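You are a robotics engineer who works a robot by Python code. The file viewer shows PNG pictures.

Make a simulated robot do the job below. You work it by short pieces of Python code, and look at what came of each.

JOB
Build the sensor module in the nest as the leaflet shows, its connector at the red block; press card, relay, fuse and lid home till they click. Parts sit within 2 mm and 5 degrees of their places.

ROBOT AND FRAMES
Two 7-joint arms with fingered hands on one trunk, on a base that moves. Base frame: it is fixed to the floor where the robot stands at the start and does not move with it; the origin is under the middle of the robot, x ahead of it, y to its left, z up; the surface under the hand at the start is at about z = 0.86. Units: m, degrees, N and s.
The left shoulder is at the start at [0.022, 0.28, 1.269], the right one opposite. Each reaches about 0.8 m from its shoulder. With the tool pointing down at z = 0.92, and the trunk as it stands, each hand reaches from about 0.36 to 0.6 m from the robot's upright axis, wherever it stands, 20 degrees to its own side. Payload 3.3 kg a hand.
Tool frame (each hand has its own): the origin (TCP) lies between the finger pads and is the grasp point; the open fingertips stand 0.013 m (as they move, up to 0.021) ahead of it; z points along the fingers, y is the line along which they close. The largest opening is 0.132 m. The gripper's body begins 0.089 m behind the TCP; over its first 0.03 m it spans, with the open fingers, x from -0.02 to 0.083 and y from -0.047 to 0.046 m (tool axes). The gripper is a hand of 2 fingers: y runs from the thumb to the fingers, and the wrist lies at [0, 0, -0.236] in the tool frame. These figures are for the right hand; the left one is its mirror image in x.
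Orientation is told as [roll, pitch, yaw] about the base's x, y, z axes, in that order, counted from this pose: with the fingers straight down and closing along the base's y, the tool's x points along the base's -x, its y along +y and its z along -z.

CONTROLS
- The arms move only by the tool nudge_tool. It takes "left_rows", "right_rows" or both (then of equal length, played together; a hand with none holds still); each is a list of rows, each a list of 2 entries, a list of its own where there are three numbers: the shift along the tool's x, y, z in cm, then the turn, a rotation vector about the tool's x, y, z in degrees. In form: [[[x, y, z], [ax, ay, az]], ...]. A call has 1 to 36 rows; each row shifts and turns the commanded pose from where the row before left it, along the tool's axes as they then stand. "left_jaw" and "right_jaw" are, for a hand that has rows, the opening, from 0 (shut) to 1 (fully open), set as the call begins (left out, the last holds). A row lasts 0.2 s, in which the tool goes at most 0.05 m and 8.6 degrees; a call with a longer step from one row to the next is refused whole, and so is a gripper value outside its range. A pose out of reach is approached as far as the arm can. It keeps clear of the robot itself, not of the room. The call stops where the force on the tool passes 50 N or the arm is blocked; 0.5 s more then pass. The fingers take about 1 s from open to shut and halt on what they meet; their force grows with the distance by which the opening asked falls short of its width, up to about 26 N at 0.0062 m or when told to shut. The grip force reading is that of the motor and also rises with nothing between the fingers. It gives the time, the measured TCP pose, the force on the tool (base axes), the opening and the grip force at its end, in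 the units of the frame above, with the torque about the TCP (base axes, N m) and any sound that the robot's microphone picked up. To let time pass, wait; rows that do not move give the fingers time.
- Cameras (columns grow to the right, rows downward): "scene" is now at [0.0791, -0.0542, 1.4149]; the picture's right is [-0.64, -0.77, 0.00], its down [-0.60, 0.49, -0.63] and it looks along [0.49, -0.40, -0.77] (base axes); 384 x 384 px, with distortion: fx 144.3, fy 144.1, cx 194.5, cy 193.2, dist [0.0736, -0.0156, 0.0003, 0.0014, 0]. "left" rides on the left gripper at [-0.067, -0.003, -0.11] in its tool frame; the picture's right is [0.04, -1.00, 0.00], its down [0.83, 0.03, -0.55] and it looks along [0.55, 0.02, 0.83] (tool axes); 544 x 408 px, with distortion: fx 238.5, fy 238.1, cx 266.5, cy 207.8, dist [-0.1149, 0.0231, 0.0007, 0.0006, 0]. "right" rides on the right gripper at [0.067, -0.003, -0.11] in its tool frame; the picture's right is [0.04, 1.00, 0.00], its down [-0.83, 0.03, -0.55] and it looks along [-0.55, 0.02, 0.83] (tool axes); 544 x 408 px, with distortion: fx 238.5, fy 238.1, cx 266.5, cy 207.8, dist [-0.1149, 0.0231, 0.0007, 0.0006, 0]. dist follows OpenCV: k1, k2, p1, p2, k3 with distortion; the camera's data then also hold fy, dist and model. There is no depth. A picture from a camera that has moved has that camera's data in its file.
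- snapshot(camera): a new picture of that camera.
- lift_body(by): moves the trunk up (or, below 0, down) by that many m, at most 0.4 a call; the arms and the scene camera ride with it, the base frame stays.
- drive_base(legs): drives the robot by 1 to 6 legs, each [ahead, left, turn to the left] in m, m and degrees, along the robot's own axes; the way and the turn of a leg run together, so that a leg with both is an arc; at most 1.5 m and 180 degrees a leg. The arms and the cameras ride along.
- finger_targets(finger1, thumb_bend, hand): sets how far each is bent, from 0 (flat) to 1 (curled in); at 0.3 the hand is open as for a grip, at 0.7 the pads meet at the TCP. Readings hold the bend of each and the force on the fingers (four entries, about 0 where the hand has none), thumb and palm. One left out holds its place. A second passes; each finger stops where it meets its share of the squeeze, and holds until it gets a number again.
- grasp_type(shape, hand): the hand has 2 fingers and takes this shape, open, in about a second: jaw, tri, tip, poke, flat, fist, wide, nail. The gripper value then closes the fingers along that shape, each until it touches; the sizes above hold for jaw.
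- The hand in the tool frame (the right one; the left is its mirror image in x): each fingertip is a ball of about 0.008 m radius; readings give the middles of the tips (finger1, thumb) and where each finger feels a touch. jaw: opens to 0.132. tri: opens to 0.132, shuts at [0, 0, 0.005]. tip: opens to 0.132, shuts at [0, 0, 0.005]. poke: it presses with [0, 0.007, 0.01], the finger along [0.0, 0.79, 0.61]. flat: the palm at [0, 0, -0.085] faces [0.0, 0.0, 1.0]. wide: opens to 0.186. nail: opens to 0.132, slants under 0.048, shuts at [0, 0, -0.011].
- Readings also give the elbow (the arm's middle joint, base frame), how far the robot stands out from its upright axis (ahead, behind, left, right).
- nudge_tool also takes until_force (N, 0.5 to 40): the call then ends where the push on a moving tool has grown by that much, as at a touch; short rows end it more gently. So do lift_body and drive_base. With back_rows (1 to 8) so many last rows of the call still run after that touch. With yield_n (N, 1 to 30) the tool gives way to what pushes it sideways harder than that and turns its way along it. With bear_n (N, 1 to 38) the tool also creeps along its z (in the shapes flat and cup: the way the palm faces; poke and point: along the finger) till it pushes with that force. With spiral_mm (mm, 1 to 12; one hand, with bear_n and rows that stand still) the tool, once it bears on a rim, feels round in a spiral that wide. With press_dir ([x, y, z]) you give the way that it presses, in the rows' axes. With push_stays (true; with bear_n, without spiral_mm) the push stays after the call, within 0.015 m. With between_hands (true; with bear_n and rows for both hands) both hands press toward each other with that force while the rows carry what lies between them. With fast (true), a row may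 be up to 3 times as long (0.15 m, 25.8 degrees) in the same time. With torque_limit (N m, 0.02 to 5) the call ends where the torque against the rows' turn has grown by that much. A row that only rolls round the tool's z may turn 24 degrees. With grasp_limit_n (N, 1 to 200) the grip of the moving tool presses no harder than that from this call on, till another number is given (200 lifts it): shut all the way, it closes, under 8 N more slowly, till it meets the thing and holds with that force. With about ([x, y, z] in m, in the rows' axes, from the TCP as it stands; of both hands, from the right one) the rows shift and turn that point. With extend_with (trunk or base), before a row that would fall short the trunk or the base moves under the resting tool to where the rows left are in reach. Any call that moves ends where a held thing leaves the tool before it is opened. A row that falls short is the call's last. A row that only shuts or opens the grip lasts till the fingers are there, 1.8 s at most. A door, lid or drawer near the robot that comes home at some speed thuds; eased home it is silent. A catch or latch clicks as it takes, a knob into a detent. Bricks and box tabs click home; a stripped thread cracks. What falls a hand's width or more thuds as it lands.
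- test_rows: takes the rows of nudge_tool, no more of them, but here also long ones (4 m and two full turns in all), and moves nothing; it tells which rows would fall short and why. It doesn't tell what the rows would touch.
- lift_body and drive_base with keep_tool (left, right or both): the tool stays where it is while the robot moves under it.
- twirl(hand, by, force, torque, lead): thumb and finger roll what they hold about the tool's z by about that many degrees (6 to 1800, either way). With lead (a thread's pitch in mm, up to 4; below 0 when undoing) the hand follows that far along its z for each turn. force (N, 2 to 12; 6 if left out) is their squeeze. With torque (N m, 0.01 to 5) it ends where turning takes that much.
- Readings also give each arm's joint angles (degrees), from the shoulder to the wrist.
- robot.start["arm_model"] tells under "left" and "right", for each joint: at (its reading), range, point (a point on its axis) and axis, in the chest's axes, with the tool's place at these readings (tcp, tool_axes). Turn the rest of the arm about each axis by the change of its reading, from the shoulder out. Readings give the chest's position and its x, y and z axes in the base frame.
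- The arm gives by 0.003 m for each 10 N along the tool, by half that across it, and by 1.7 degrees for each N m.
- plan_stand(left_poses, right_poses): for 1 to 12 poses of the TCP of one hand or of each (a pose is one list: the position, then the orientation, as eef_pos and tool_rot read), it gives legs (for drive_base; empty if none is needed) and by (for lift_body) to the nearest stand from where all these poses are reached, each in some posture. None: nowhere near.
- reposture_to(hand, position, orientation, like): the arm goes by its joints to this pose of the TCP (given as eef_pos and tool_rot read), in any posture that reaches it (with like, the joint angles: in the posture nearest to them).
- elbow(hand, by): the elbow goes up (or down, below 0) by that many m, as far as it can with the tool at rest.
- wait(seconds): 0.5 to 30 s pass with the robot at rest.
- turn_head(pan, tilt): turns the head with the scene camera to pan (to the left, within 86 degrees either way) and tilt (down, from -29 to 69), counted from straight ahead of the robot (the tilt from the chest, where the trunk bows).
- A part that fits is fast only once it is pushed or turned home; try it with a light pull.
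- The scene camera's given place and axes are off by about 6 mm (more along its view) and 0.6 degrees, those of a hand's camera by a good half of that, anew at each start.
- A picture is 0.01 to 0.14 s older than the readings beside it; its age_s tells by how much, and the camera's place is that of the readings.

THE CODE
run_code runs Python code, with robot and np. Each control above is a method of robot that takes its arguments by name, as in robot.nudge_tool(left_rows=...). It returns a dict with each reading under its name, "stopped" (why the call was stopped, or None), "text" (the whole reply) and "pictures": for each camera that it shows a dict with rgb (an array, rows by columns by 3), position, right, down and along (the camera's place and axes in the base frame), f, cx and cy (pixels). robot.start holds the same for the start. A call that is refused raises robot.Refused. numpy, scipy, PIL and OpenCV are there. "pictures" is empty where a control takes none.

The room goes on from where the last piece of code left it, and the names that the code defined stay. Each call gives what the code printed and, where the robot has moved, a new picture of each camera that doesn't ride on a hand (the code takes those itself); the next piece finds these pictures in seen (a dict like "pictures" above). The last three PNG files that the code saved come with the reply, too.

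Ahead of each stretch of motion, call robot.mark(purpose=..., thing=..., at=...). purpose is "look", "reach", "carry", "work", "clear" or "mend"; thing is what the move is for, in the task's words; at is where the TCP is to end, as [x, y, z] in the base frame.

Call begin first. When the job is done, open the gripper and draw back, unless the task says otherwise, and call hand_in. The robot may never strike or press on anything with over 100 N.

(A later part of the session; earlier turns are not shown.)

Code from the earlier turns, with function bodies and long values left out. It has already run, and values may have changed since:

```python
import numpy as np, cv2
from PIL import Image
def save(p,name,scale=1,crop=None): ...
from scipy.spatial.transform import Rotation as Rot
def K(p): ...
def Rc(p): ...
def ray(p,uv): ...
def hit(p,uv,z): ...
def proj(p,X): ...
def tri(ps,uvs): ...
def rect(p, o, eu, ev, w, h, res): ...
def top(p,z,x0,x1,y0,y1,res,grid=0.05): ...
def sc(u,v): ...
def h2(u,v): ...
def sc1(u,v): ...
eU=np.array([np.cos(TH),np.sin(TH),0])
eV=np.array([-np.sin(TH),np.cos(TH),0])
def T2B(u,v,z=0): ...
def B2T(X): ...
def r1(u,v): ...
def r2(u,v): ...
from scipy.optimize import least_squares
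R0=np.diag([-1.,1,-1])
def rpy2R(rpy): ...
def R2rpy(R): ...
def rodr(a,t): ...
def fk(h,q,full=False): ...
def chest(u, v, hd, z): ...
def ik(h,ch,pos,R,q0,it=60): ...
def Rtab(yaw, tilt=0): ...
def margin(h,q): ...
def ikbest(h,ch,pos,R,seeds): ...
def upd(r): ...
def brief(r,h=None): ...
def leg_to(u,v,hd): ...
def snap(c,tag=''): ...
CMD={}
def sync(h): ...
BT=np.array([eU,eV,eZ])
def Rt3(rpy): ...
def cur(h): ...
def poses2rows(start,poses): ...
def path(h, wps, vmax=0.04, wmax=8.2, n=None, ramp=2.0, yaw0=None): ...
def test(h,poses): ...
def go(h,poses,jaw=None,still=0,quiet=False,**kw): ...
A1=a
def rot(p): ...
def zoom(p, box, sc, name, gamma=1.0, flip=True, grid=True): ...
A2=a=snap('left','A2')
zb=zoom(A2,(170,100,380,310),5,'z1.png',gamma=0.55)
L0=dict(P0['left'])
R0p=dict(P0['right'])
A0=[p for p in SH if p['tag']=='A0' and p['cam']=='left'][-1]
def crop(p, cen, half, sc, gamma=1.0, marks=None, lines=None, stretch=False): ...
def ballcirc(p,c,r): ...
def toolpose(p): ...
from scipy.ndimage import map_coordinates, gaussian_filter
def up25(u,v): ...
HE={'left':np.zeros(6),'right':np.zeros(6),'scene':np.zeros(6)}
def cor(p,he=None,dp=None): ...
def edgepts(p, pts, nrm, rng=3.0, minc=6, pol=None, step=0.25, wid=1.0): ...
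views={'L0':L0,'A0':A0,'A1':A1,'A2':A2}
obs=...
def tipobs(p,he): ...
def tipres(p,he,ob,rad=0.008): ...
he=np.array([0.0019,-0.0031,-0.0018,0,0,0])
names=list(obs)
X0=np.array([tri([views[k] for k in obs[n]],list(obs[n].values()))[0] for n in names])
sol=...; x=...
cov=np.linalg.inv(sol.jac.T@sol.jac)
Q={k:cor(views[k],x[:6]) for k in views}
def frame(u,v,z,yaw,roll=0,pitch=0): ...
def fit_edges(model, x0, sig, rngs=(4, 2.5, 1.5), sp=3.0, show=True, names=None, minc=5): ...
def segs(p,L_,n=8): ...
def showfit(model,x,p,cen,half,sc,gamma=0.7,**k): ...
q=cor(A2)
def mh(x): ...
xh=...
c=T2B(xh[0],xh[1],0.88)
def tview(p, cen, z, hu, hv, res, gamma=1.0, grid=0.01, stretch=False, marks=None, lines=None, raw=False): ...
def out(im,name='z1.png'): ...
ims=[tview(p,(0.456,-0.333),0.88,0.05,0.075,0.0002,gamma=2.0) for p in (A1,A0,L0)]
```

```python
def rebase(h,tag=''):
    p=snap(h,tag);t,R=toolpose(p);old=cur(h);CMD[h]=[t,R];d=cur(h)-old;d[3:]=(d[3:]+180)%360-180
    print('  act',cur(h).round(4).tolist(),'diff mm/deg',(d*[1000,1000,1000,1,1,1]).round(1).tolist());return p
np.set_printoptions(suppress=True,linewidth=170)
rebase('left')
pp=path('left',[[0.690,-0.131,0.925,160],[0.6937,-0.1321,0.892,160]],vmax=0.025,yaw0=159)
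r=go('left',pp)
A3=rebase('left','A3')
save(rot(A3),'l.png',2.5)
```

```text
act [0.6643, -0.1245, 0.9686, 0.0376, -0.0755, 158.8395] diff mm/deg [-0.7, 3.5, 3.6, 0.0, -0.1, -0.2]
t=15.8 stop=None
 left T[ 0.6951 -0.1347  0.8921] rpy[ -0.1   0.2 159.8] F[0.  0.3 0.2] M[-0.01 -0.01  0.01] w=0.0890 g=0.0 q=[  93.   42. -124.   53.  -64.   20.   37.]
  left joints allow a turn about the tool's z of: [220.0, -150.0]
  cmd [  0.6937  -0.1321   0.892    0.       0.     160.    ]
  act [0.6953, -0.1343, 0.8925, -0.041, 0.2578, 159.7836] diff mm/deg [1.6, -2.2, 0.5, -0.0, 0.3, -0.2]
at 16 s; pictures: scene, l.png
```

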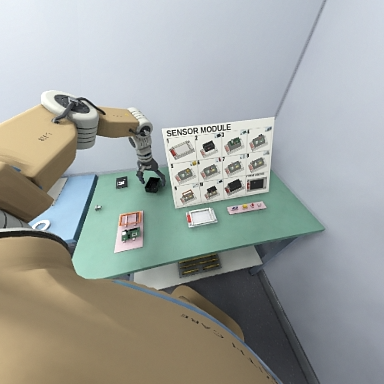

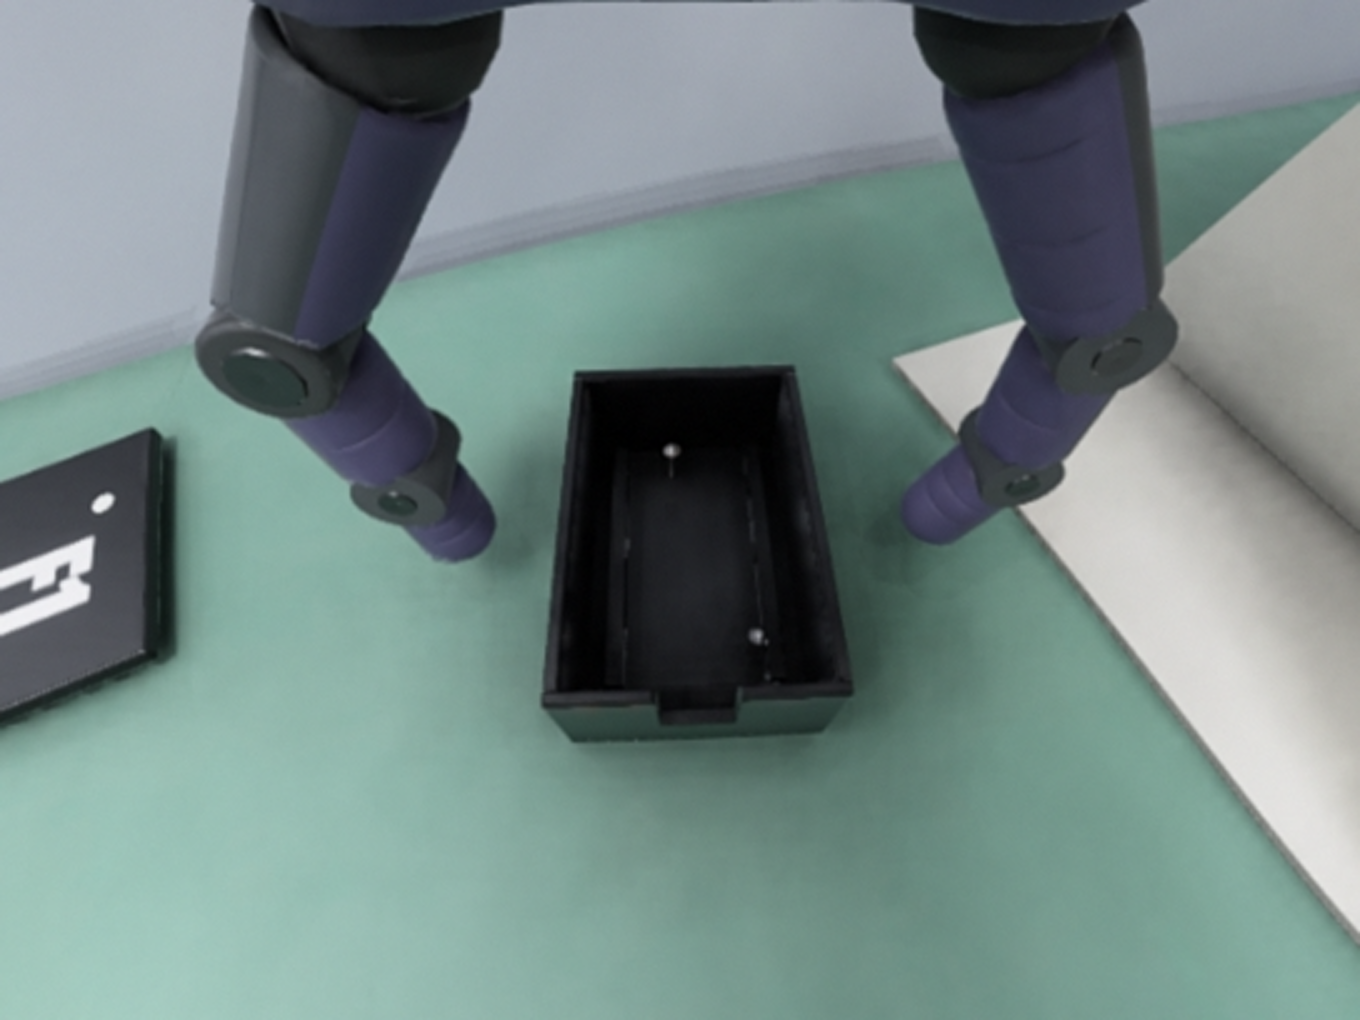

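```python
def hedges(p,F,a,b,H,notch=0.01):
    return [(p,F([-a,-b,H]),F([a,-b,H])),(p,F([-a,b,H]),F([a,b,H])),(p,F([-a,-b,H]),F([-a,b,H])),(p,F([a,-b,0]),F([a,b,0])),(p,F([a,-b,0]),F([a,-b,H])),(p,F([a,b,0]),F([a,b,H])),
       (p,F([a,-b,H]),F([a,-notch,H])),(p,F([a,b,H]),F([a,notch,H]))]
def mh3(x):
    u,v,yaw,Lh,Wh,H,z0=x[:7];F=frame(u,v,z0,yaw);return hedges(A3,F,Lh/2,Wh/2,H)
def mh23(x):
    u,v,yaw,Lh,Wh,H,z0=x[:7];F=frame(u,v,z0,yaw);return hedges(A3,F,Lh/2,Wh/2,H)+mh(x[:7])
nm='u v yaw L W H z0'.split()
x3=fit_edges(mh3,xh,[.01,.01,5,.01,.01,.01,.0002],names=nm)
xh=fit_edges(mh23,xh,[.01,.01,5,.01,.01,.01,.005],names=nm)
c=T2B(xh[0],xh[1],0.885)
out(showfit(mh23,xh,A3,c,(80,90),6,gamma=0.45))
def blob(p,uv,r=5,sign=1,ch=None):
    g=p['rgb'].astype(float).mean(2) if ch is None else p['rgb'].astype(float)@np.array(ch,float)
    g=g*sign;uv=np.array(uv,float)
    for _ in range(4):
        x0,y0=int(round(uv[0])),int(round(uv[1]));yy,xx=np.mgrid[y0-r:y0+r+1,x0-r:x0+r+1];w=g[yy,xx];m=(xx-uv[0])**2+(yy-uv[1])**2<=r*r
        lo=np.percentile(w[m],15);w=np.clip(w-lo-0.3*(w[m].max()-lo),0,None)*m;uv=np.array([(w*xx).sum(),(w*yy).sum()])/w.sum()
    return uv
Fh=frame(xh[0],xh[1],xh[6],xh[2])
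def local(X,u,v,z,yaw): return rodr([0,0,1],-np.radians(yaw))@(B2T(X)-np.array([u,v,z]))
for a_,b_ in [(up25(671,507),up25(672,451)),(up25(727,625),up25(756,636))]:
    X,e=tri([cor(A2),cor(A3)],[blob(A2,a_),blob(A3,b_)]);print(B2T(X),e,local(X,xh[0],xh[1],xh[6],xh[2]))
X,e=tri([cor(A2),cor(A3),cor(A1)],[blob(A2,up25(279,545)),blob(A3,up25(103,503),7),blob(A1,up25(134,598),4)]);print('lid hole',B2T(X),e)
```

```text
fit u=0.6948(0.0003) v=-0.1311(0.0001) yaw=159.8917(0.0684) L=0.0815(0.0004) W=0.0546(0.0002) H=0.0295(0.0003) z0=0.8653(0.0004) medres 0.09 n=179
fit u=0.6976(0.0005) v=-0.1323(0.0002) yaw=159.9013(0.0694) L=0.0852(0.0007) W=0.0571(0.0005) H=0.0306(0.0004) z0=0.8594(0.0011) medres 0.18 n=291
[ 0.71886706 -0.13625737  0.88268335] [np.float64(0.0006836742187728073), np.float64(0.0006836742187727355)] [-0.02133026 -0.00359095  0.02327329]
[ 0.68092433 -0.14534327  0.83966473] [np.float64(1.6253582458893432e-05), np.float64(1.625358245896745e-05)] [ 0.01117956  0.01798024 -0.01974534]
lid hole [0.76977842 0.01552451 0.87369169] [np.float64(0.0005646092348401514), np.float64(0.00046536050756200523), np.float64(0.0005016902244646356)]
at 16 s; pictures: z1.png
```

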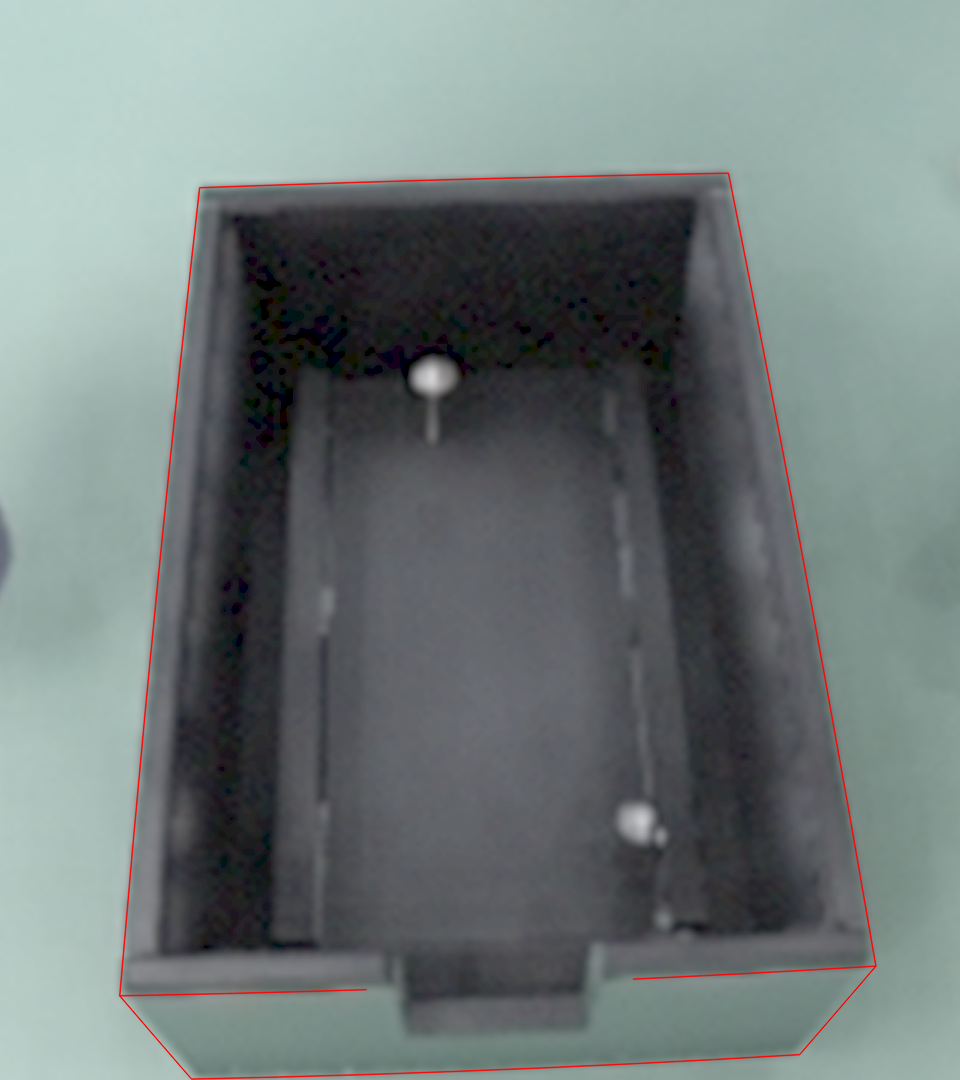

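```python
pp=path('left',[[0.6948,-0.1318,0.892,159.9]],n=2,yaw0=160)
r=go('left',pp,jaw=0.0,still=4,grasp_limit_n=15)
print(r['text'])
A4=rebase('left','A4')
save(rot(A4),'l.png',2.5)
```

```text
t=17.5 stop=None
 left T[ 0.6943 -0.132   0.8923] rpy[  0.    0.1 160.5] F[-0.4 -0.7 -0.8] M[ 0.01  0.01 -0.03] w=0.0640 g=0.0 q=[  93.   43. -124.   53.  -64.   20.   37.]
  left_mean force: [-0.22, 0.14, 0.18]
  right_mean force: [-0.31, -0.11, -0.04]
  left joints allow a turn about the tool's z of: [220.0, -150.0]
  cmd [  0.6948  -0.1318   0.892    0.       0.     159.9   ]
time_s: 17.5
left_eef_pos: [0.6338, -0.3128, 0.8923]
left_tool_rot: [0.0, 0.1, 145.0]
left_force: [-0.6, -0.6, -0.8]
left_mean force: [-0.22, 0.14, 0.18]
left_moment: [0.01, 0.01, -0.03]
left_width: 0.064
left_finger_force: 0.0
left_shape: jaw
left_bend: [0.56, 0.45]
left_finger forces: [0.1, 0.1, 0.0, 0.1, 0.0, 0.0]
left_fingertips: [[0.0003, 0.0324, 0.0048], [-0.0006, -0.0518, 0.0053]]
left_joint angles: [93.3, 43.3, -123.5, 53.4, -64.5, 19.8, 37.2]
left_elbow: [0.5, -0.1612, 1.2639]
right_eef_pos: [-0.1997, -0.6453, 1.1064]
right_tool_rot: [0.0, 0.1, -58.2]
right_force: [0.3, -0.7, 1.2]
right_mean force: [-0.31, -0.11, -0.04]
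right_moment: [0.0, -0.01, -0.03]
right_width: 0.1321
right_finger_force: 0.1
right_shape: jaw
right_bend: [0.3, 0.3]
right_finger forces: [0.0, 0.0, 0.0, 0.0, 0.0, 0.0]
right_fingertips: [[-0.0004, 0.0732, 0.0053], [0.0001, -0.0741, 0.0054]]
right_joint angles: [-15.5, 132.5, 23.8, 127.1, -64.2, 32.4, 59.9]
right_elbow: [-0.3856, -0.5381, 1.4615]
left joints allow a turn about the tool's z of: [220.0, -150.0]
trunk travel left (down, up): [-0.55, 0.211]
robot x, y, heading: [-0.0271, -0.1949, -57.9]
stands out: [0.491, 0.301, 0.57, 0.562]
chest position: [-0.0205, -0.1985, 1.27]
chest axes: [[0.5272, -0.8496, -0.0135], [0.8497, 0.5273, -0.0003], [0.0074, -0.0114, 0.9999]]
head pan, tilt: [30.1, 48.1]
  act [0.6935, -0.1323, 0.8925, -0.1057, 0.0952, 160.3971] diff mm/deg [-1.3, -0.5, 0.5, -0.1, 0.1, 0.5]
at 18 s; pictures: scene, l.png
```

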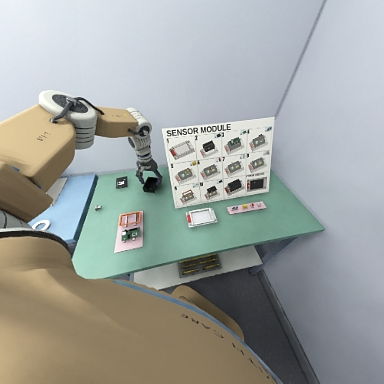

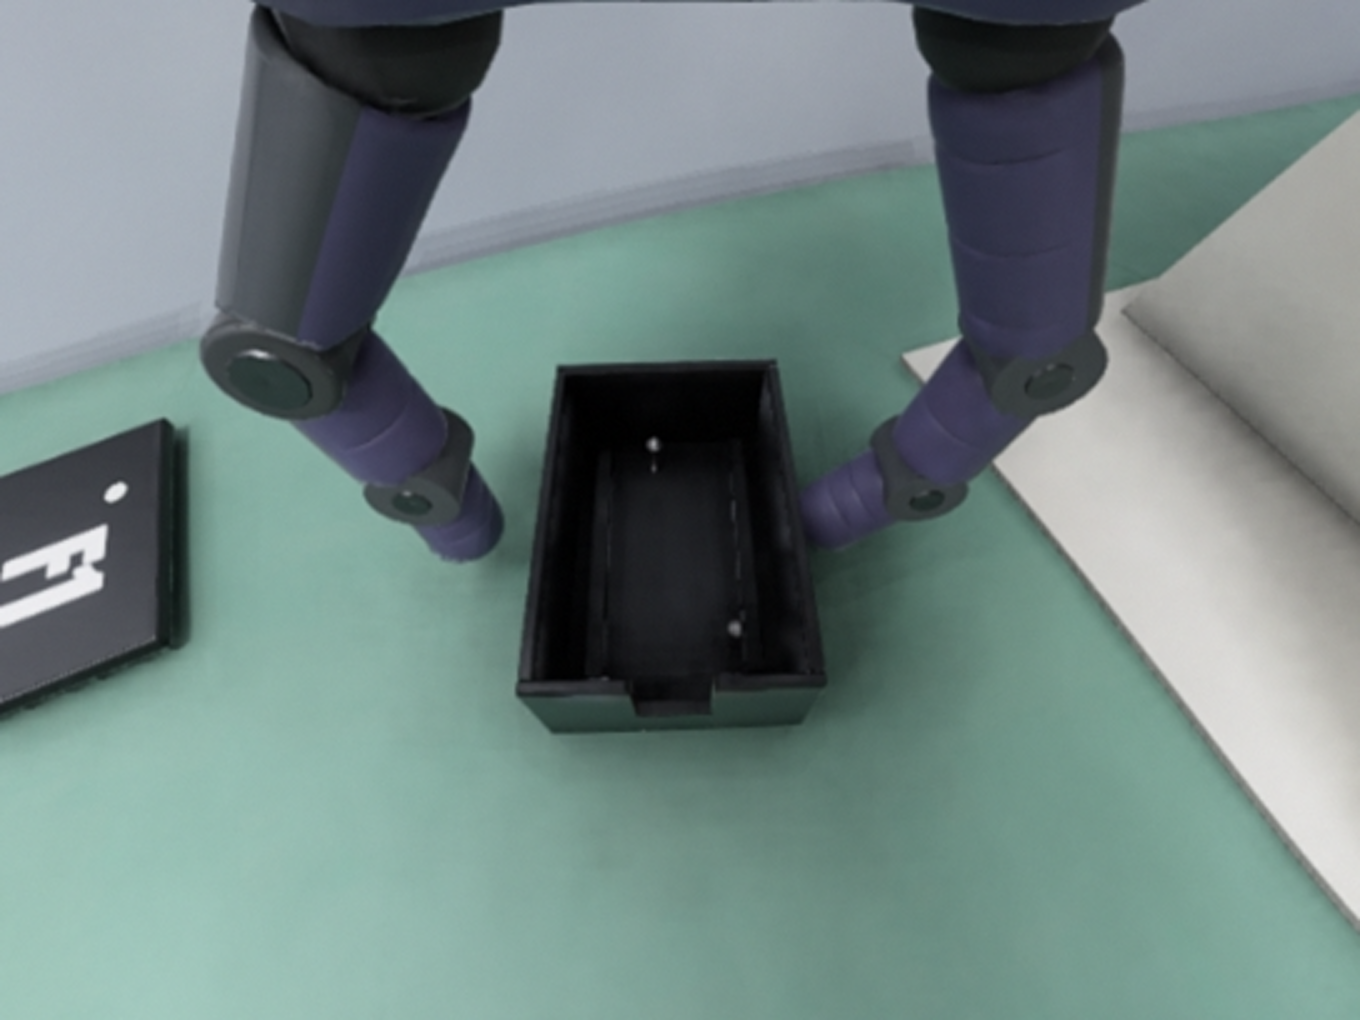

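```python
r=upd(robot.wait(seconds=0.5));brief(r,'left')
print(r['left_fingertips'],r['left_bend'],r['left_finger forces'])
A4=rebase('left','A4')
save(rot(A4),'l.png',2.5)
```

```text
t=18.9 stop=None
 left T[ 0.6944 -0.132   0.8923] rpy[  0.    0.1 160.5] F[ 0.4 -0.2 -0.3] M[ 0.01  0.01 -0.03] w=0.0469 g=15.6 q=[  93.   43. -124.   53.  -64.   20.   37.]
  left_mean force: [0.23, -0.03, -0.43]
  left_touch: [[-0.0001, 0.0113, 0.005], [-0.0008, -0.0431, 0.0038]]
  right_mean force: [-0.02, 0.5, -0.05]
[[-0.0004, 0.0179, 0.0048], [0.0004, -0.0491, 0.0044]] [0.64, 0.47] [10.6, 0.1, 0.0, 0.0, 10.6, 0.1]
  act [0.6934, -0.1323, 0.8925, -0.0987, 0.0961, 160.4032] diff mm/deg [-0.0, 0.1, 0.0, 0.0, 0.0, 0.0]
at 19 s; pictures: scene, l.png
```

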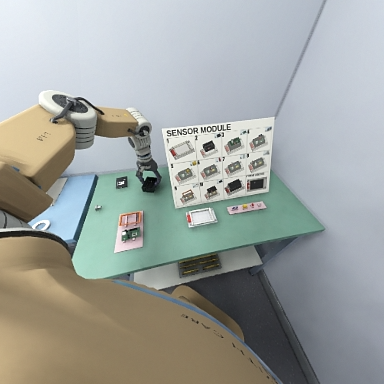

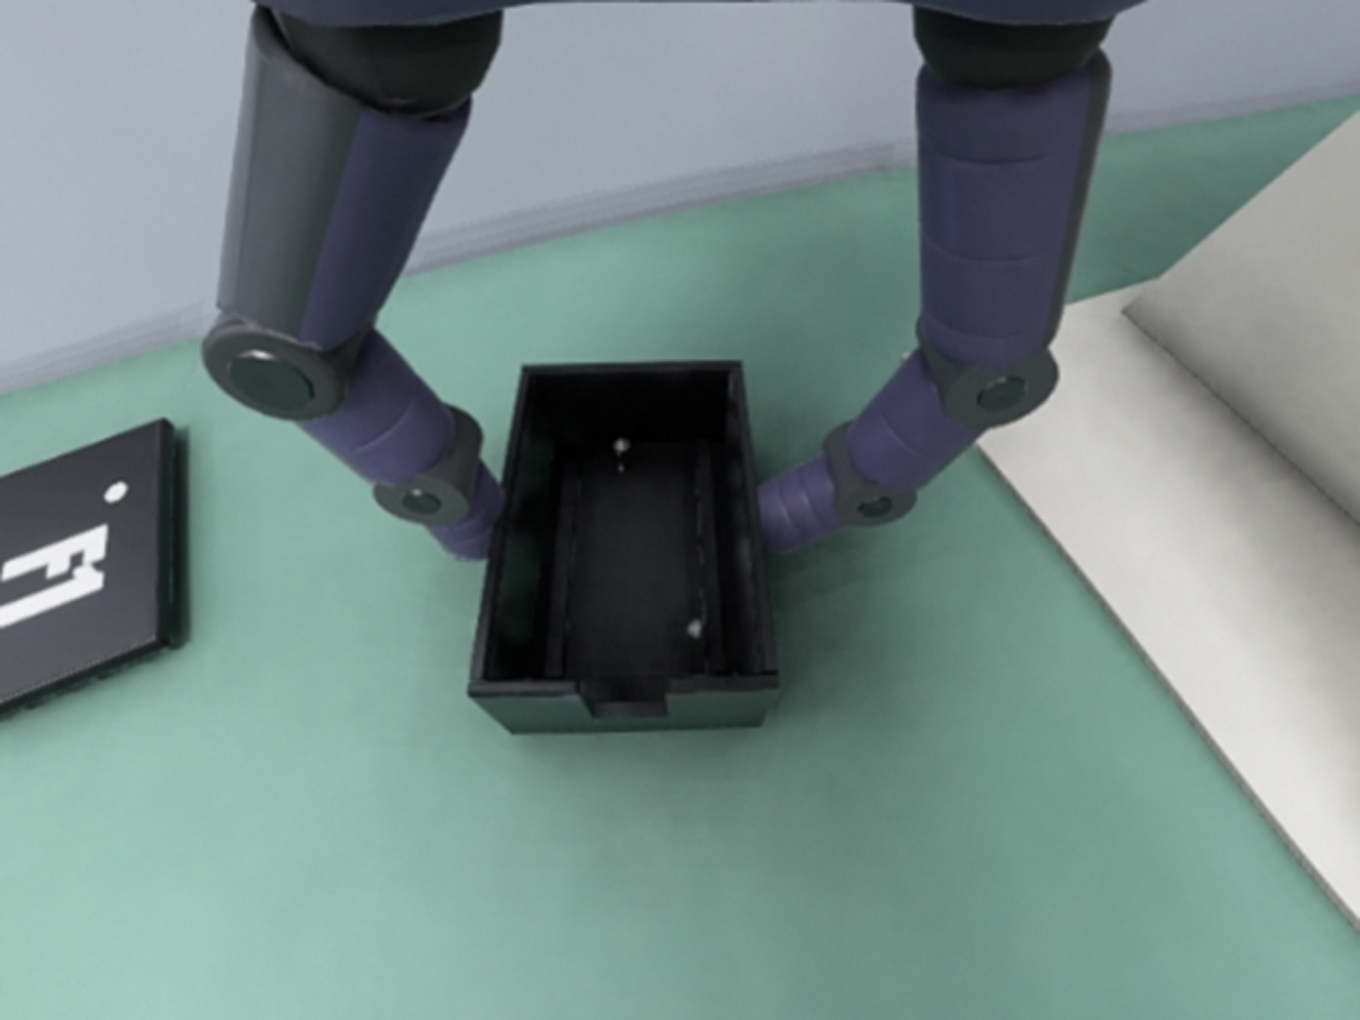

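```python
LH,WH,HH=0.0825,0.055,0.030
def mh4(x):
    u,v,yaw,z0,roll,pitch=x;F=frame(u,v,z0,yaw,roll,pitch);return hedges(A4,F,LH/2,WH/2,HH)
x4=fit_edges(mh4,[0.6995,-0.1175,160,0.864,0,0],[.005,.005,3,.003,1,1],rngs=(6,4,2,1.5),names='u v yaw z0 roll pitch'.split())
out(showfit(mh4,x4,A4,T2B(x4[0],x4[1],0.885),(80,90),6,gamma=0.45))
def intool(p,u,v,z,yaw,roll=0,pitch=0):
    t,R=toolpose(p);Ro=BT.T@Rot.from_euler('xyz',[roll,pitch,yaw],degrees=True).as_matrix()
    return R.T@(T2B(u,v,z)-t),R.T@Ro
def tool_for(held,u,v,z,yaw,roll=0,pitch=0):
    Ro=BT.T@Rot.from_euler('xyz',[roll,pitch,yaw],degrees=True).as_matrix();R=Ro@held[1].T;t=T2B(u,v,z)-R@held[0]
    return np.r_[B2T(t),Rot.from_matrix(BT@R@R0.T).as_euler('xyz',degrees=True)]
held=intool(A4,x4[0],x4[1],x4[3],x4[2]);print(held[0])
tgt=tool_for(held,0.457,-0.333,0.8705,90);print(tgt)
pp=path('left',[[0.690,-0.128,0.93,160],[0.60,-0.10,0.965,145],[0.48,-0.16,0.965,115],[tgt[0],-0.27,0.95,93],[tgt[0],tgt[1],0.925,tgt[5]]],yaw0=160);test('left',pp)
for t,R in pp: print(B2T(t).round(3),round(Rot.from_matrix(BT@R@R0.T).as_euler('xyz',degrees=True)[2]))
```

```text
fit u=0.6999(0.0001) v=-0.1172(0.0001) yaw=160.4771(0.0884) z0=0.8644(0.0001) roll=-0.7632(0.2960) pitch=-0.0338(0.1188) medres 0.12 n=167
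[ 0.00094852 -0.01626076  0.028162  ]
[ 0.44069203 -0.33198328  0.89863231 -0.09872012  0.09608754 89.92615612]
15 every row is in reach
left fingertips at the last pose, as now bent (base frame): [[0.32, -0.432, 0.92], [0.384, -0.45, 0.921]]
[ 0.693 -0.132  0.902] 160
[ 0.69  -0.128  0.929] 160
[ 0.664 -0.116  0.951] 156
[ 0.63  -0.105  0.961] 151
[ 0.594 -0.1    0.965] 144
[ 0.558 -0.108  0.965] 136
[ 0.526 -0.123  0.965] 129
[ 0.498 -0.143  0.965] 121
[ 0.476 -0.165  0.965] 113
[ 0.46  -0.193  0.963] 106
[ 0.448 -0.227  0.958] 99
[ 0.441 -0.263  0.951] 94
[ 0.441 -0.298  0.941] 91
[ 0.441 -0.324  0.929] 90
[ 0.441 -0.332  0.925] 90
at 19 s; pictures: scene, z1.png
```

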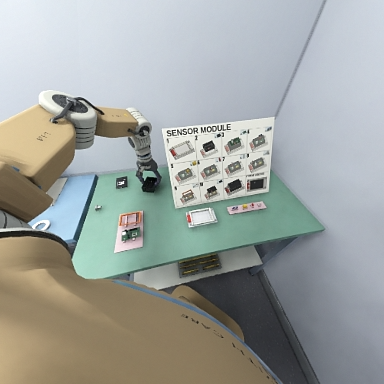

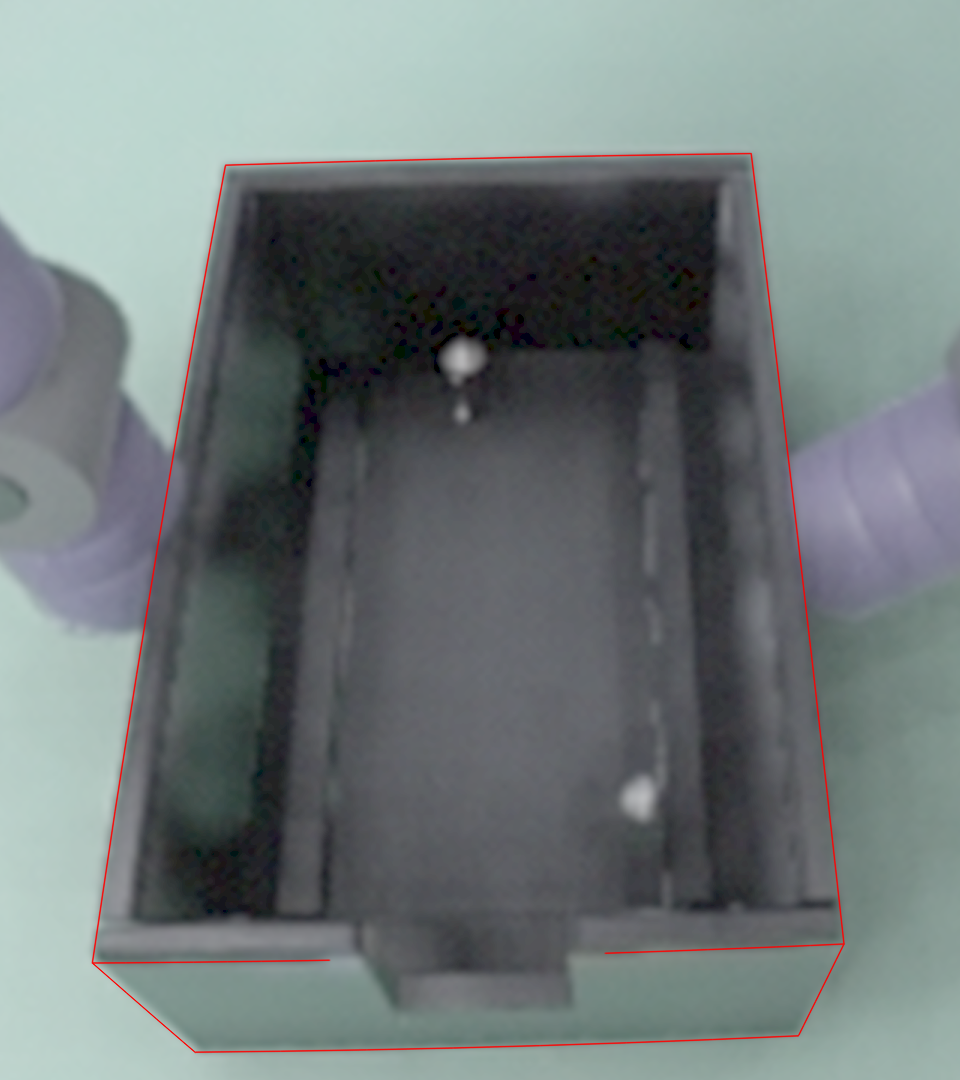

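```python
robot.mark(purpose='carry',thing='housing',at=T2B(*tgt[:3]).round(3).tolist())
pp=path('left',[[0.690,-0.128,0.93,160],[0.60,-0.10,0.965,145],[0.48,-0.16,0.965,115],[tgt[0],-0.27,0.95,93],[tgt[0],tgt[1],0.922,tgt[5]]],vmax=0.033,yaw0=160)
r=go('left',pp,still=1);print(r['left_fingertips'],r['left_finger forces'])
A5=rebase('left','A5')
save(rot(A5),'l.png',2.5)
```

```text
t=23.6 stop=None
 left T[ 0.4407 -0.3315  0.9209] rpy[ 0.2  0.1 89.7] F[ 0.1  0.5 -0.4] M[-0.01  0.02 -0.01] w=0.0468 g=14.8 q=[ 100.   18. -116.   95.  -66.    7.   29.]
  left_touch: [[-0.0002, 0.012, 0.0049], [0.0005, -0.043, 0.0052]]
  left joints allow a turn about the tool's z of: [210.0, -150.0]
  cmd [ 0.4407 -0.332   0.922   0.      0.     89.9262]
[[-0.0004, 0.0179, 0.0048], [0.0002, -0.0478, 0.0041]] [15.4, 0.0, 0.0, 0.0, 15.3, 0.0]
  act [0.4424, -0.3304, 0.9214, 0.1742, 0.2008, 89.7829] diff mm/deg [1.8, 1.6, -0.6, 0.2, 0.2, -0.1]
at 24 s; pictures: scene, l.png
```

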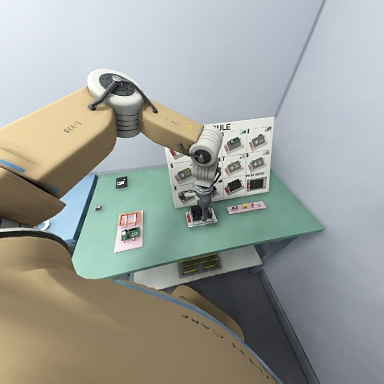

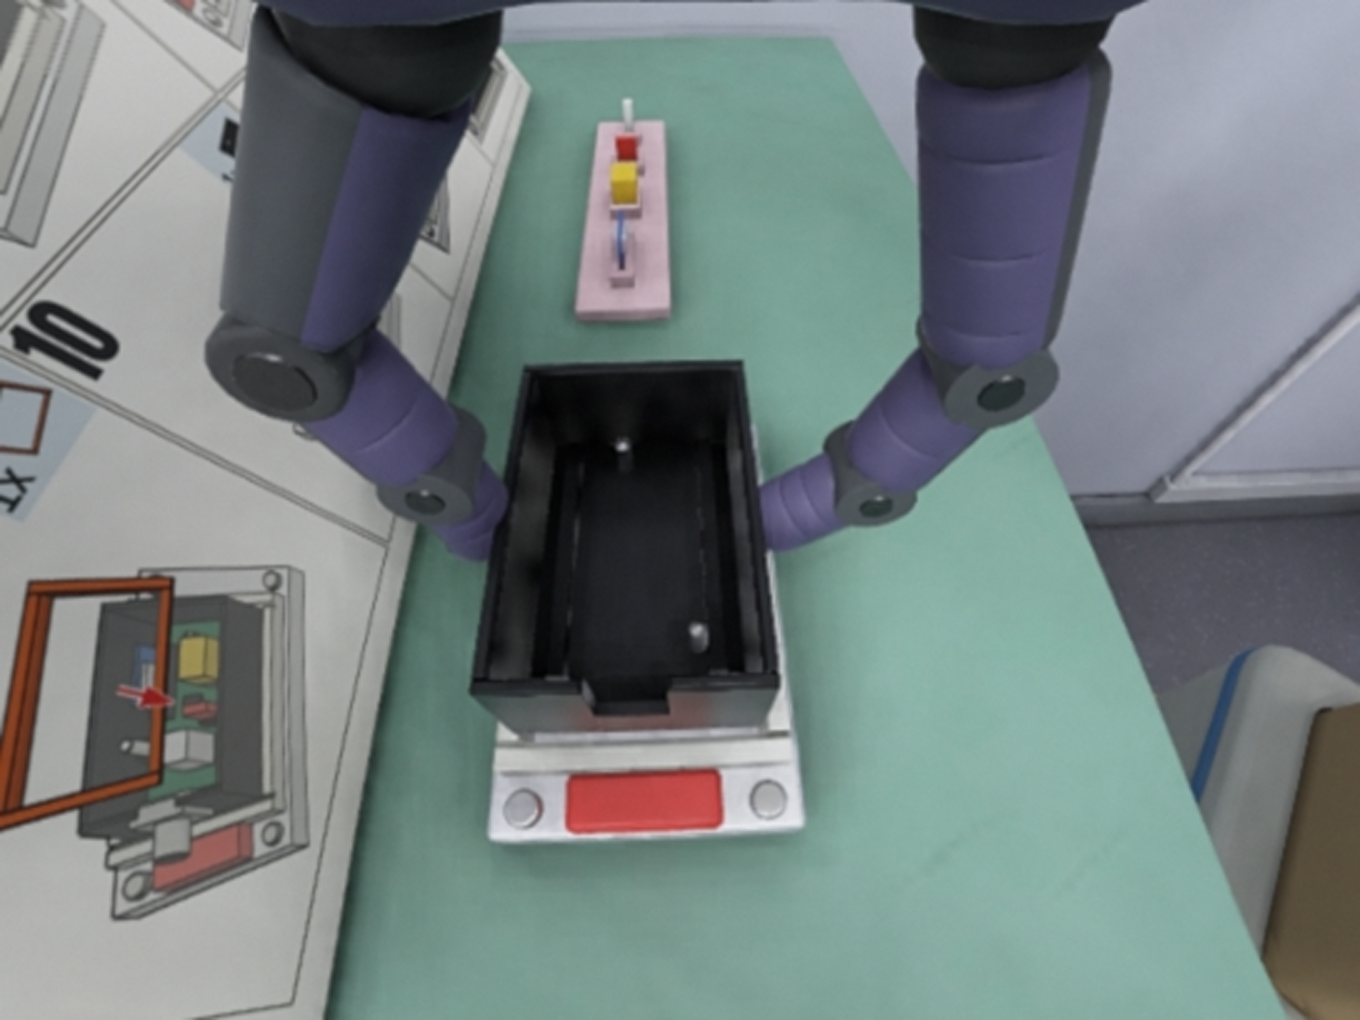

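```python
def mh5(x):
    u,v,yaw,z0,roll,pitch=x;F=frame(u,v,z0,yaw,roll,pitch);return hedges(A5,F,LH/2,WH/2,HH)
t,R=toolpose(A5);c=B2T(t+R@held[0]);print(c)
x5=fit_edges(mh5,[c[0],c[1],89.8,c[2],0,0],[.003,.003,3,.0005,2,2],rngs=(4,2,1.5),names='u v yaw z0 roll pitch'.split())
ims=[tview(A5,(0.457,-0.30),z,0.05,0.04,0.00012,gamma=1.5) for z in (0.871,0.881)]
out(np.hstack(ims))
out(showfit(mh5,x5,A5,T2B(0.457,-0.31,0.895),(80,110),5,gamma=0.7),'z2.png')
```

```text
[ 0.45861403 -0.33148349  0.89323899]
fit u=0.4582(0.0001) v=-0.3316(0.0001) yaw=89.7713(0.0773) z0=0.8931(0.0001) roll=-0.1720(0.2931) pitch=-0.0076(0.1111) medres 0.13 n=175
at 24 s; pictures: z1.png, z2.png
```

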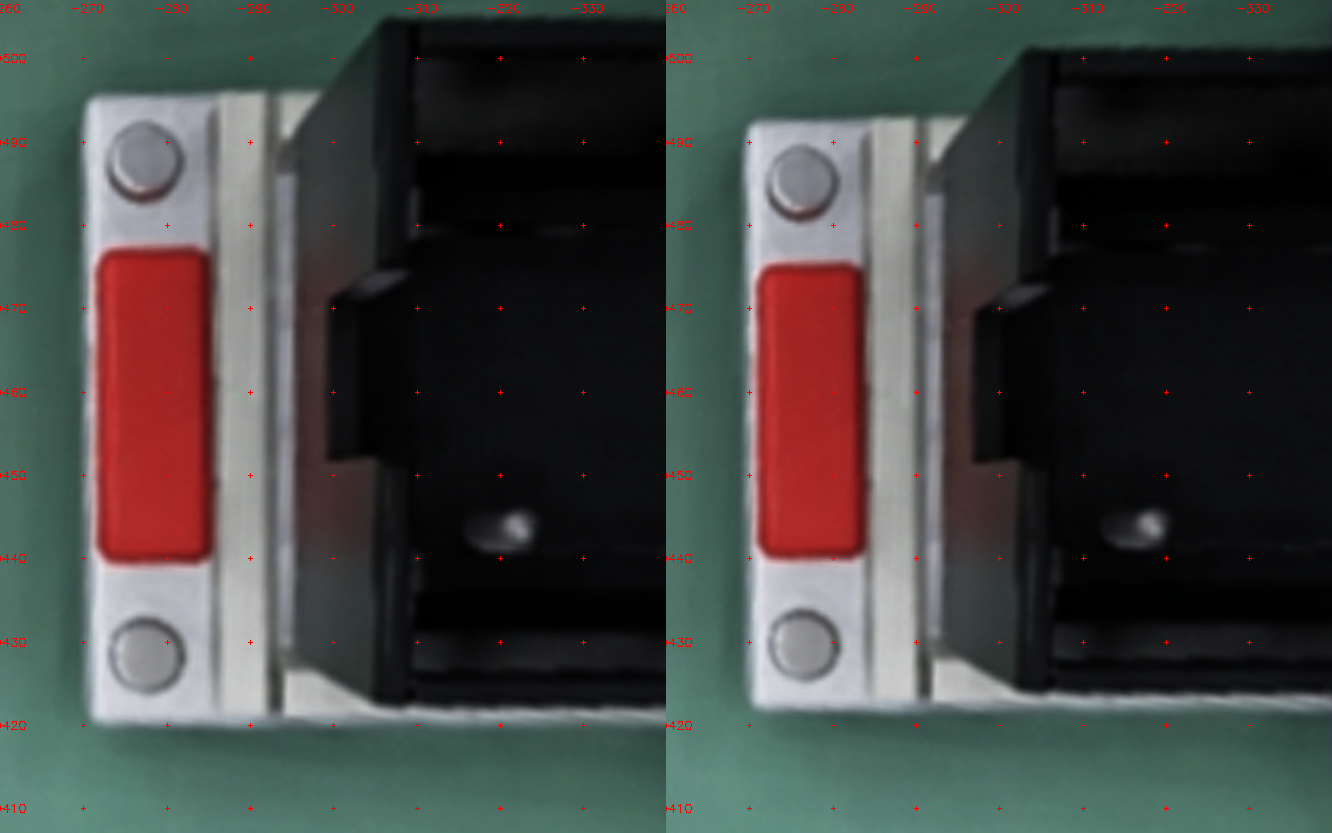

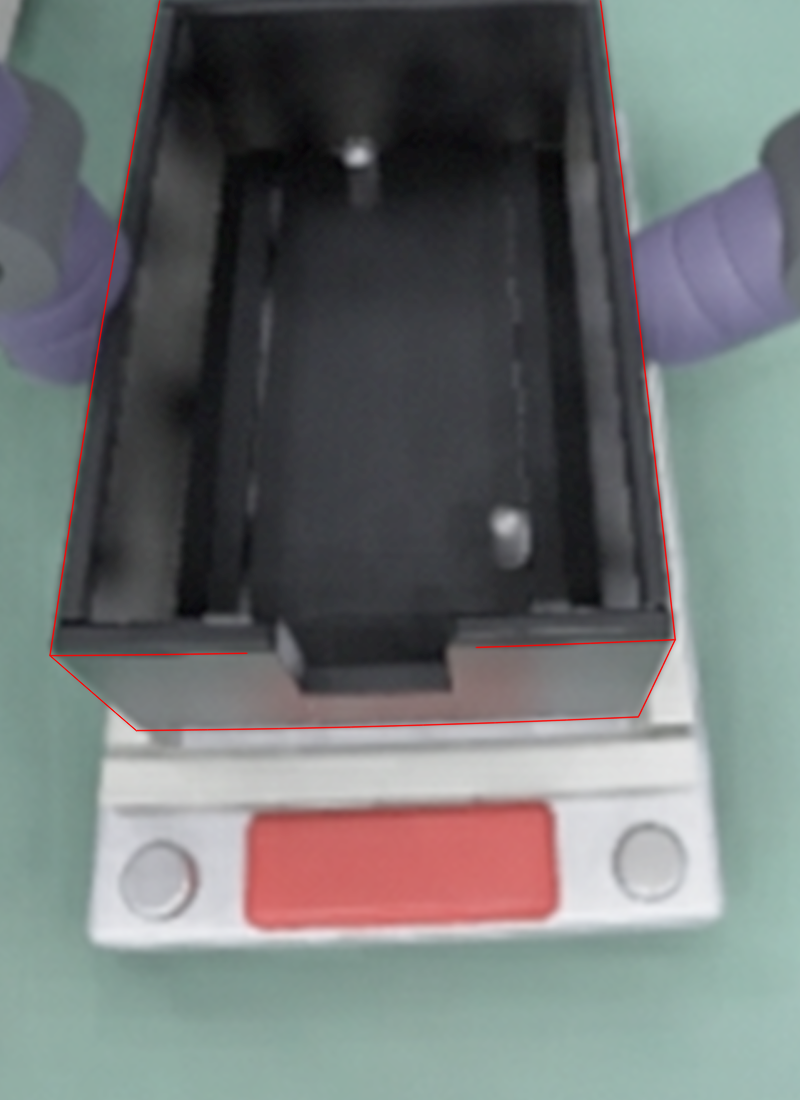

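```python
held=intool(A5,x5[0],x5[1],x5[3],x5[2])
w1=tool_for(held,0.4582,-0.3336,0.885,90.3);w2=tool_for(held,0.4582,-0.3336,0.866,90.3)
for w in (w1,w2): w[3:5]=0
pp=path('left',[w1,w2],vmax=0.004,ramp=0,yaw0=90)
r=go('left',pp,until_force=5);print(r['left_fingertips'],r['left_finger forces'])
A6=rebase('left','A6')
save(rot(A6),'l.png',2.5)
```

```text
t=25.5 stop=stopped in row 7 (left hand): the force on the tool changed by as much as was asked; the commanded pose now lies on the row's line, as far along as the tool got
 left T[ 0.4431 -0.3327  0.9022] rpy[ 0.2  0.  90.3] F[0.6 1.5 2.1] M[-0.01 -0.02  0.  ] w=0.0472 g=15.2 q=[  98.   17. -117.   92.  -65.    6.   28.]
  left_touch: [[-0.0002, 0.0116, 0.0054], [-0.0005, -0.0434, 0.0052]]
  left joints allow a turn about the tool's z of: [210.0, -150.0]
  stopped in row 7 (left hand): the force on the tool changed by as much as was asked; the commanded pose now lies on the row's line, as far along as the tool got
  cmd [ 0.4431 -0.3327  0.9022  0.2     0.     90.3   ]
[[-0.0004, 0.0179, 0.0048], [-0.0002, -0.0483, 0.0049]] [15.8, 0.1, 0.1, 0.0, 15.9, 0.0]
  act [0.4417, -0.3325, 0.9031, 0.1761, -0.007, 90.2199] diff mm/deg [-1.4, 0.1, 0.9, -0.0, -0.0, -0.1]
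at 26 s; pictures: scene, l.png
```

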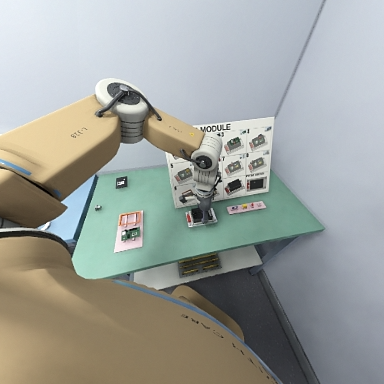

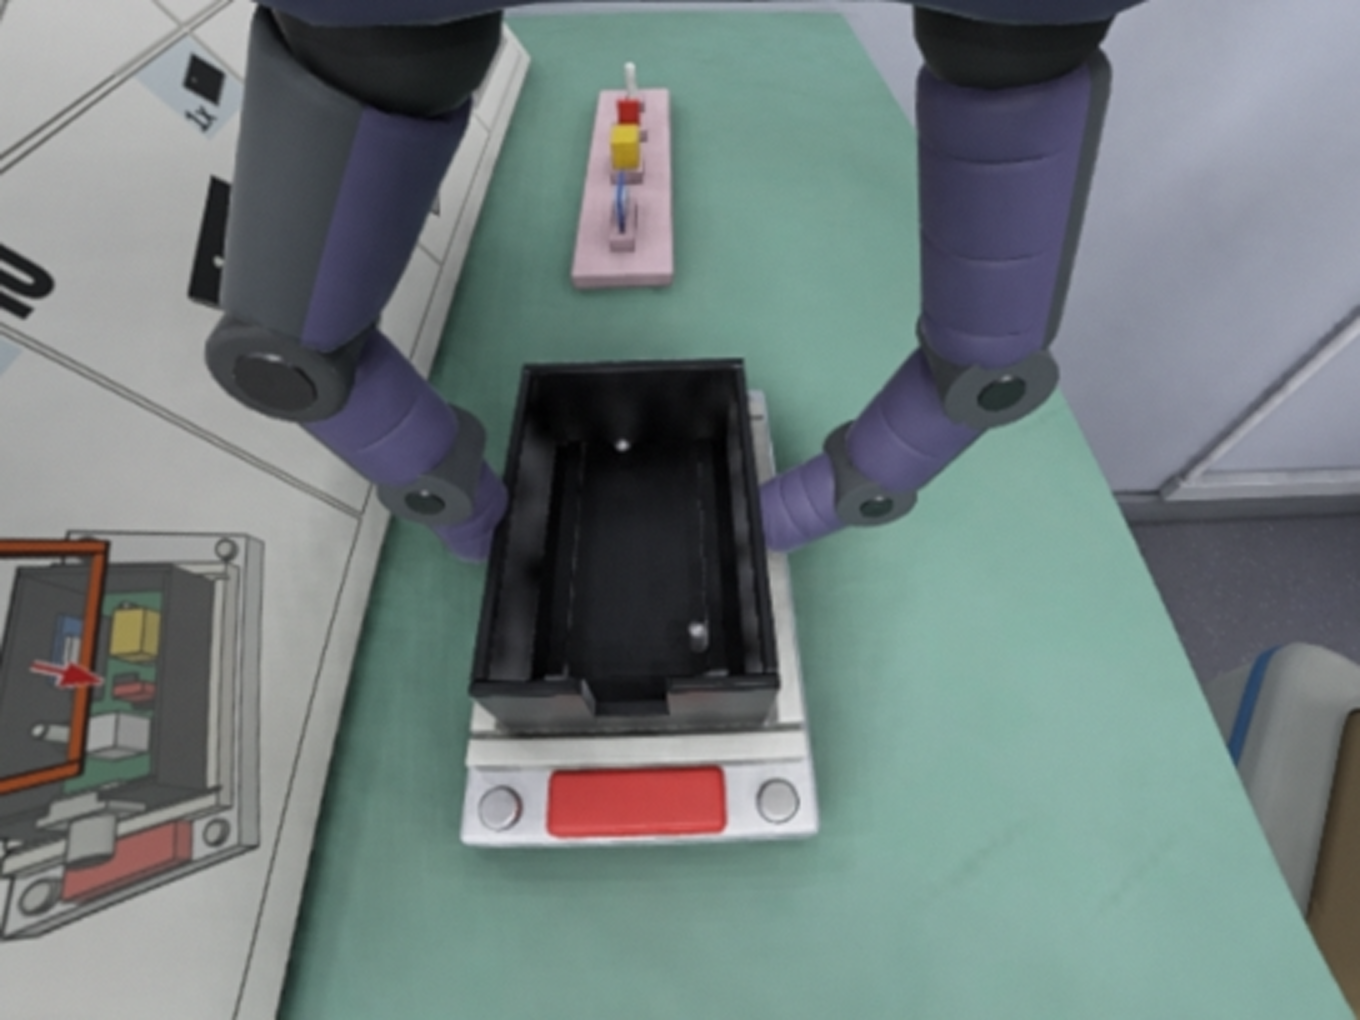

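```python
def toolcam(p):
    # the picture with its camera expressed in the tool frame
    q=cor(p);t,R=toolpose(p);Rq=R.T@Rc(q);o=dict(q);o.update(position=R.T@(q['position']-t),right=Rq[:,0],down=Rq[:,1],along=Rq[:,2]);return o
def fview(p,xpl=0.0,y0=-0.1,y1=0.1,z0=-0.07,z1=0.03,res=0.00015,gamma=0.7):
    q=toolcam(p);s_=1 if p['cam']=='left' else -1
    im=rect(q,[xpl,y0*s_,z0],[0,s_,0],[0,0,1],y1-y0,z1-z0,res).copy();im=(255*(im/255.)**gamma).astype(np.uint8)
    for z in np.arange(np.ceil(z0*100),z1*100+.1)/100:
        cv2.putText(im,'%.0f'%(z*1000),(2,int((z-z0)/res)+4),0,0.4,(255,0,0),1)
        for y in np.arange(np.ceil(y0*100),y1*100+.1)/100:
            cv2.drawMarker(im,(int((y-y0)/res),int((z-z0)/res)),(255,0,0),cv2.MARKER_CROSS,5,1)
    for y in np.arange(np.ceil(y0*100),y1*100+.1)/100: cv2.putText(im,'%.0f'%(y*1000*s_),(int((y-y0)/res)-10,12),0,0.4,(255,0,0),1)
    return im
out(fview(A6,-0.010))
q=toolcam(A6)
def hitx(q,uv,x):
    d=ray(q,uv);o=q['position'];return o+d*((x-o[0])/d[:,0])[:,None]
for x in (-0.009,-0.011,-0.013):
    print(x,'A6',hitx(q,[up25(875,505),up25(1002,393),up25(425,503),up25(262,378)],x)[:,1:].round(4).tolist())
    print(x,'A3',hitx(q,[up25(1022,485),up25(1117,355),up25(398,502),up25(263,378)],x)[:,1:].round(4).tolist())
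    print(x,'A1',hitx(q,[up25(1070,482),up25(1106,360),up25(320,506),up25(292,388)],x)[:,1:].round(4).tolist())
    print(x,'mid',hitx(q,[up25(926,500),up25(1050,379)],x)[:,1:].round(4).tolist())
```

```text
-0.009 A6 [[0.0322, -0.0119], [0.0444, -0.0424], [-0.0514, -0.0171], [-0.0633, -0.0499]]
-0.009 A3 [[0.0596, -0.0172], [0.0591, -0.0503], [-0.0563, -0.0177], [-0.0631, -0.0499]]
-0.009 A1 [[0.0694, -0.0178], [0.0579, -0.0493], [-0.0718, -0.0172], [-0.0599, -0.0476]]
-0.009 mid [[0.0419, -0.0131], [0.0508, -0.0453]]
-0.011 A6 [[0.031, -0.015], [0.0427, -0.0445], [-0.0498, -0.0201], [-0.0613, -0.0518]]
-0.011 A3 [[0.0575, -0.0202], [0.0569, -0.0521], [-0.0545, -0.0207], [-0.0612, -0.0518]]
-0.011 A1 [[0.0669, -0.0207], [0.0558, -0.0512], [-0.0695, -0.0201], [-0.0581, -0.0496]]
-0.011 mid [[0.0404, -0.0162], [0.049, -0.0474]]
-0.013 A6 [[0.0297, -0.0182], [0.0411, -0.0466], [-0.0483, -0.0231], [-0.0594, -0.0537]]
-0.013 A3 [[0.0553, -0.0232], [0.0548, -0.054], [-0.0528, -0.0236], [-0.0592, -0.0537]]
-0.013 A1 [[0.0644, -0.0237], [0.0537, -0.0531], [-0.0673, -0.0231], [-0.0562, -0.0516]]
-0.013 mid [[0.0388, -0.0193], [0.0471, -0.0494]]
at 26 s; pictures: z1.png
```

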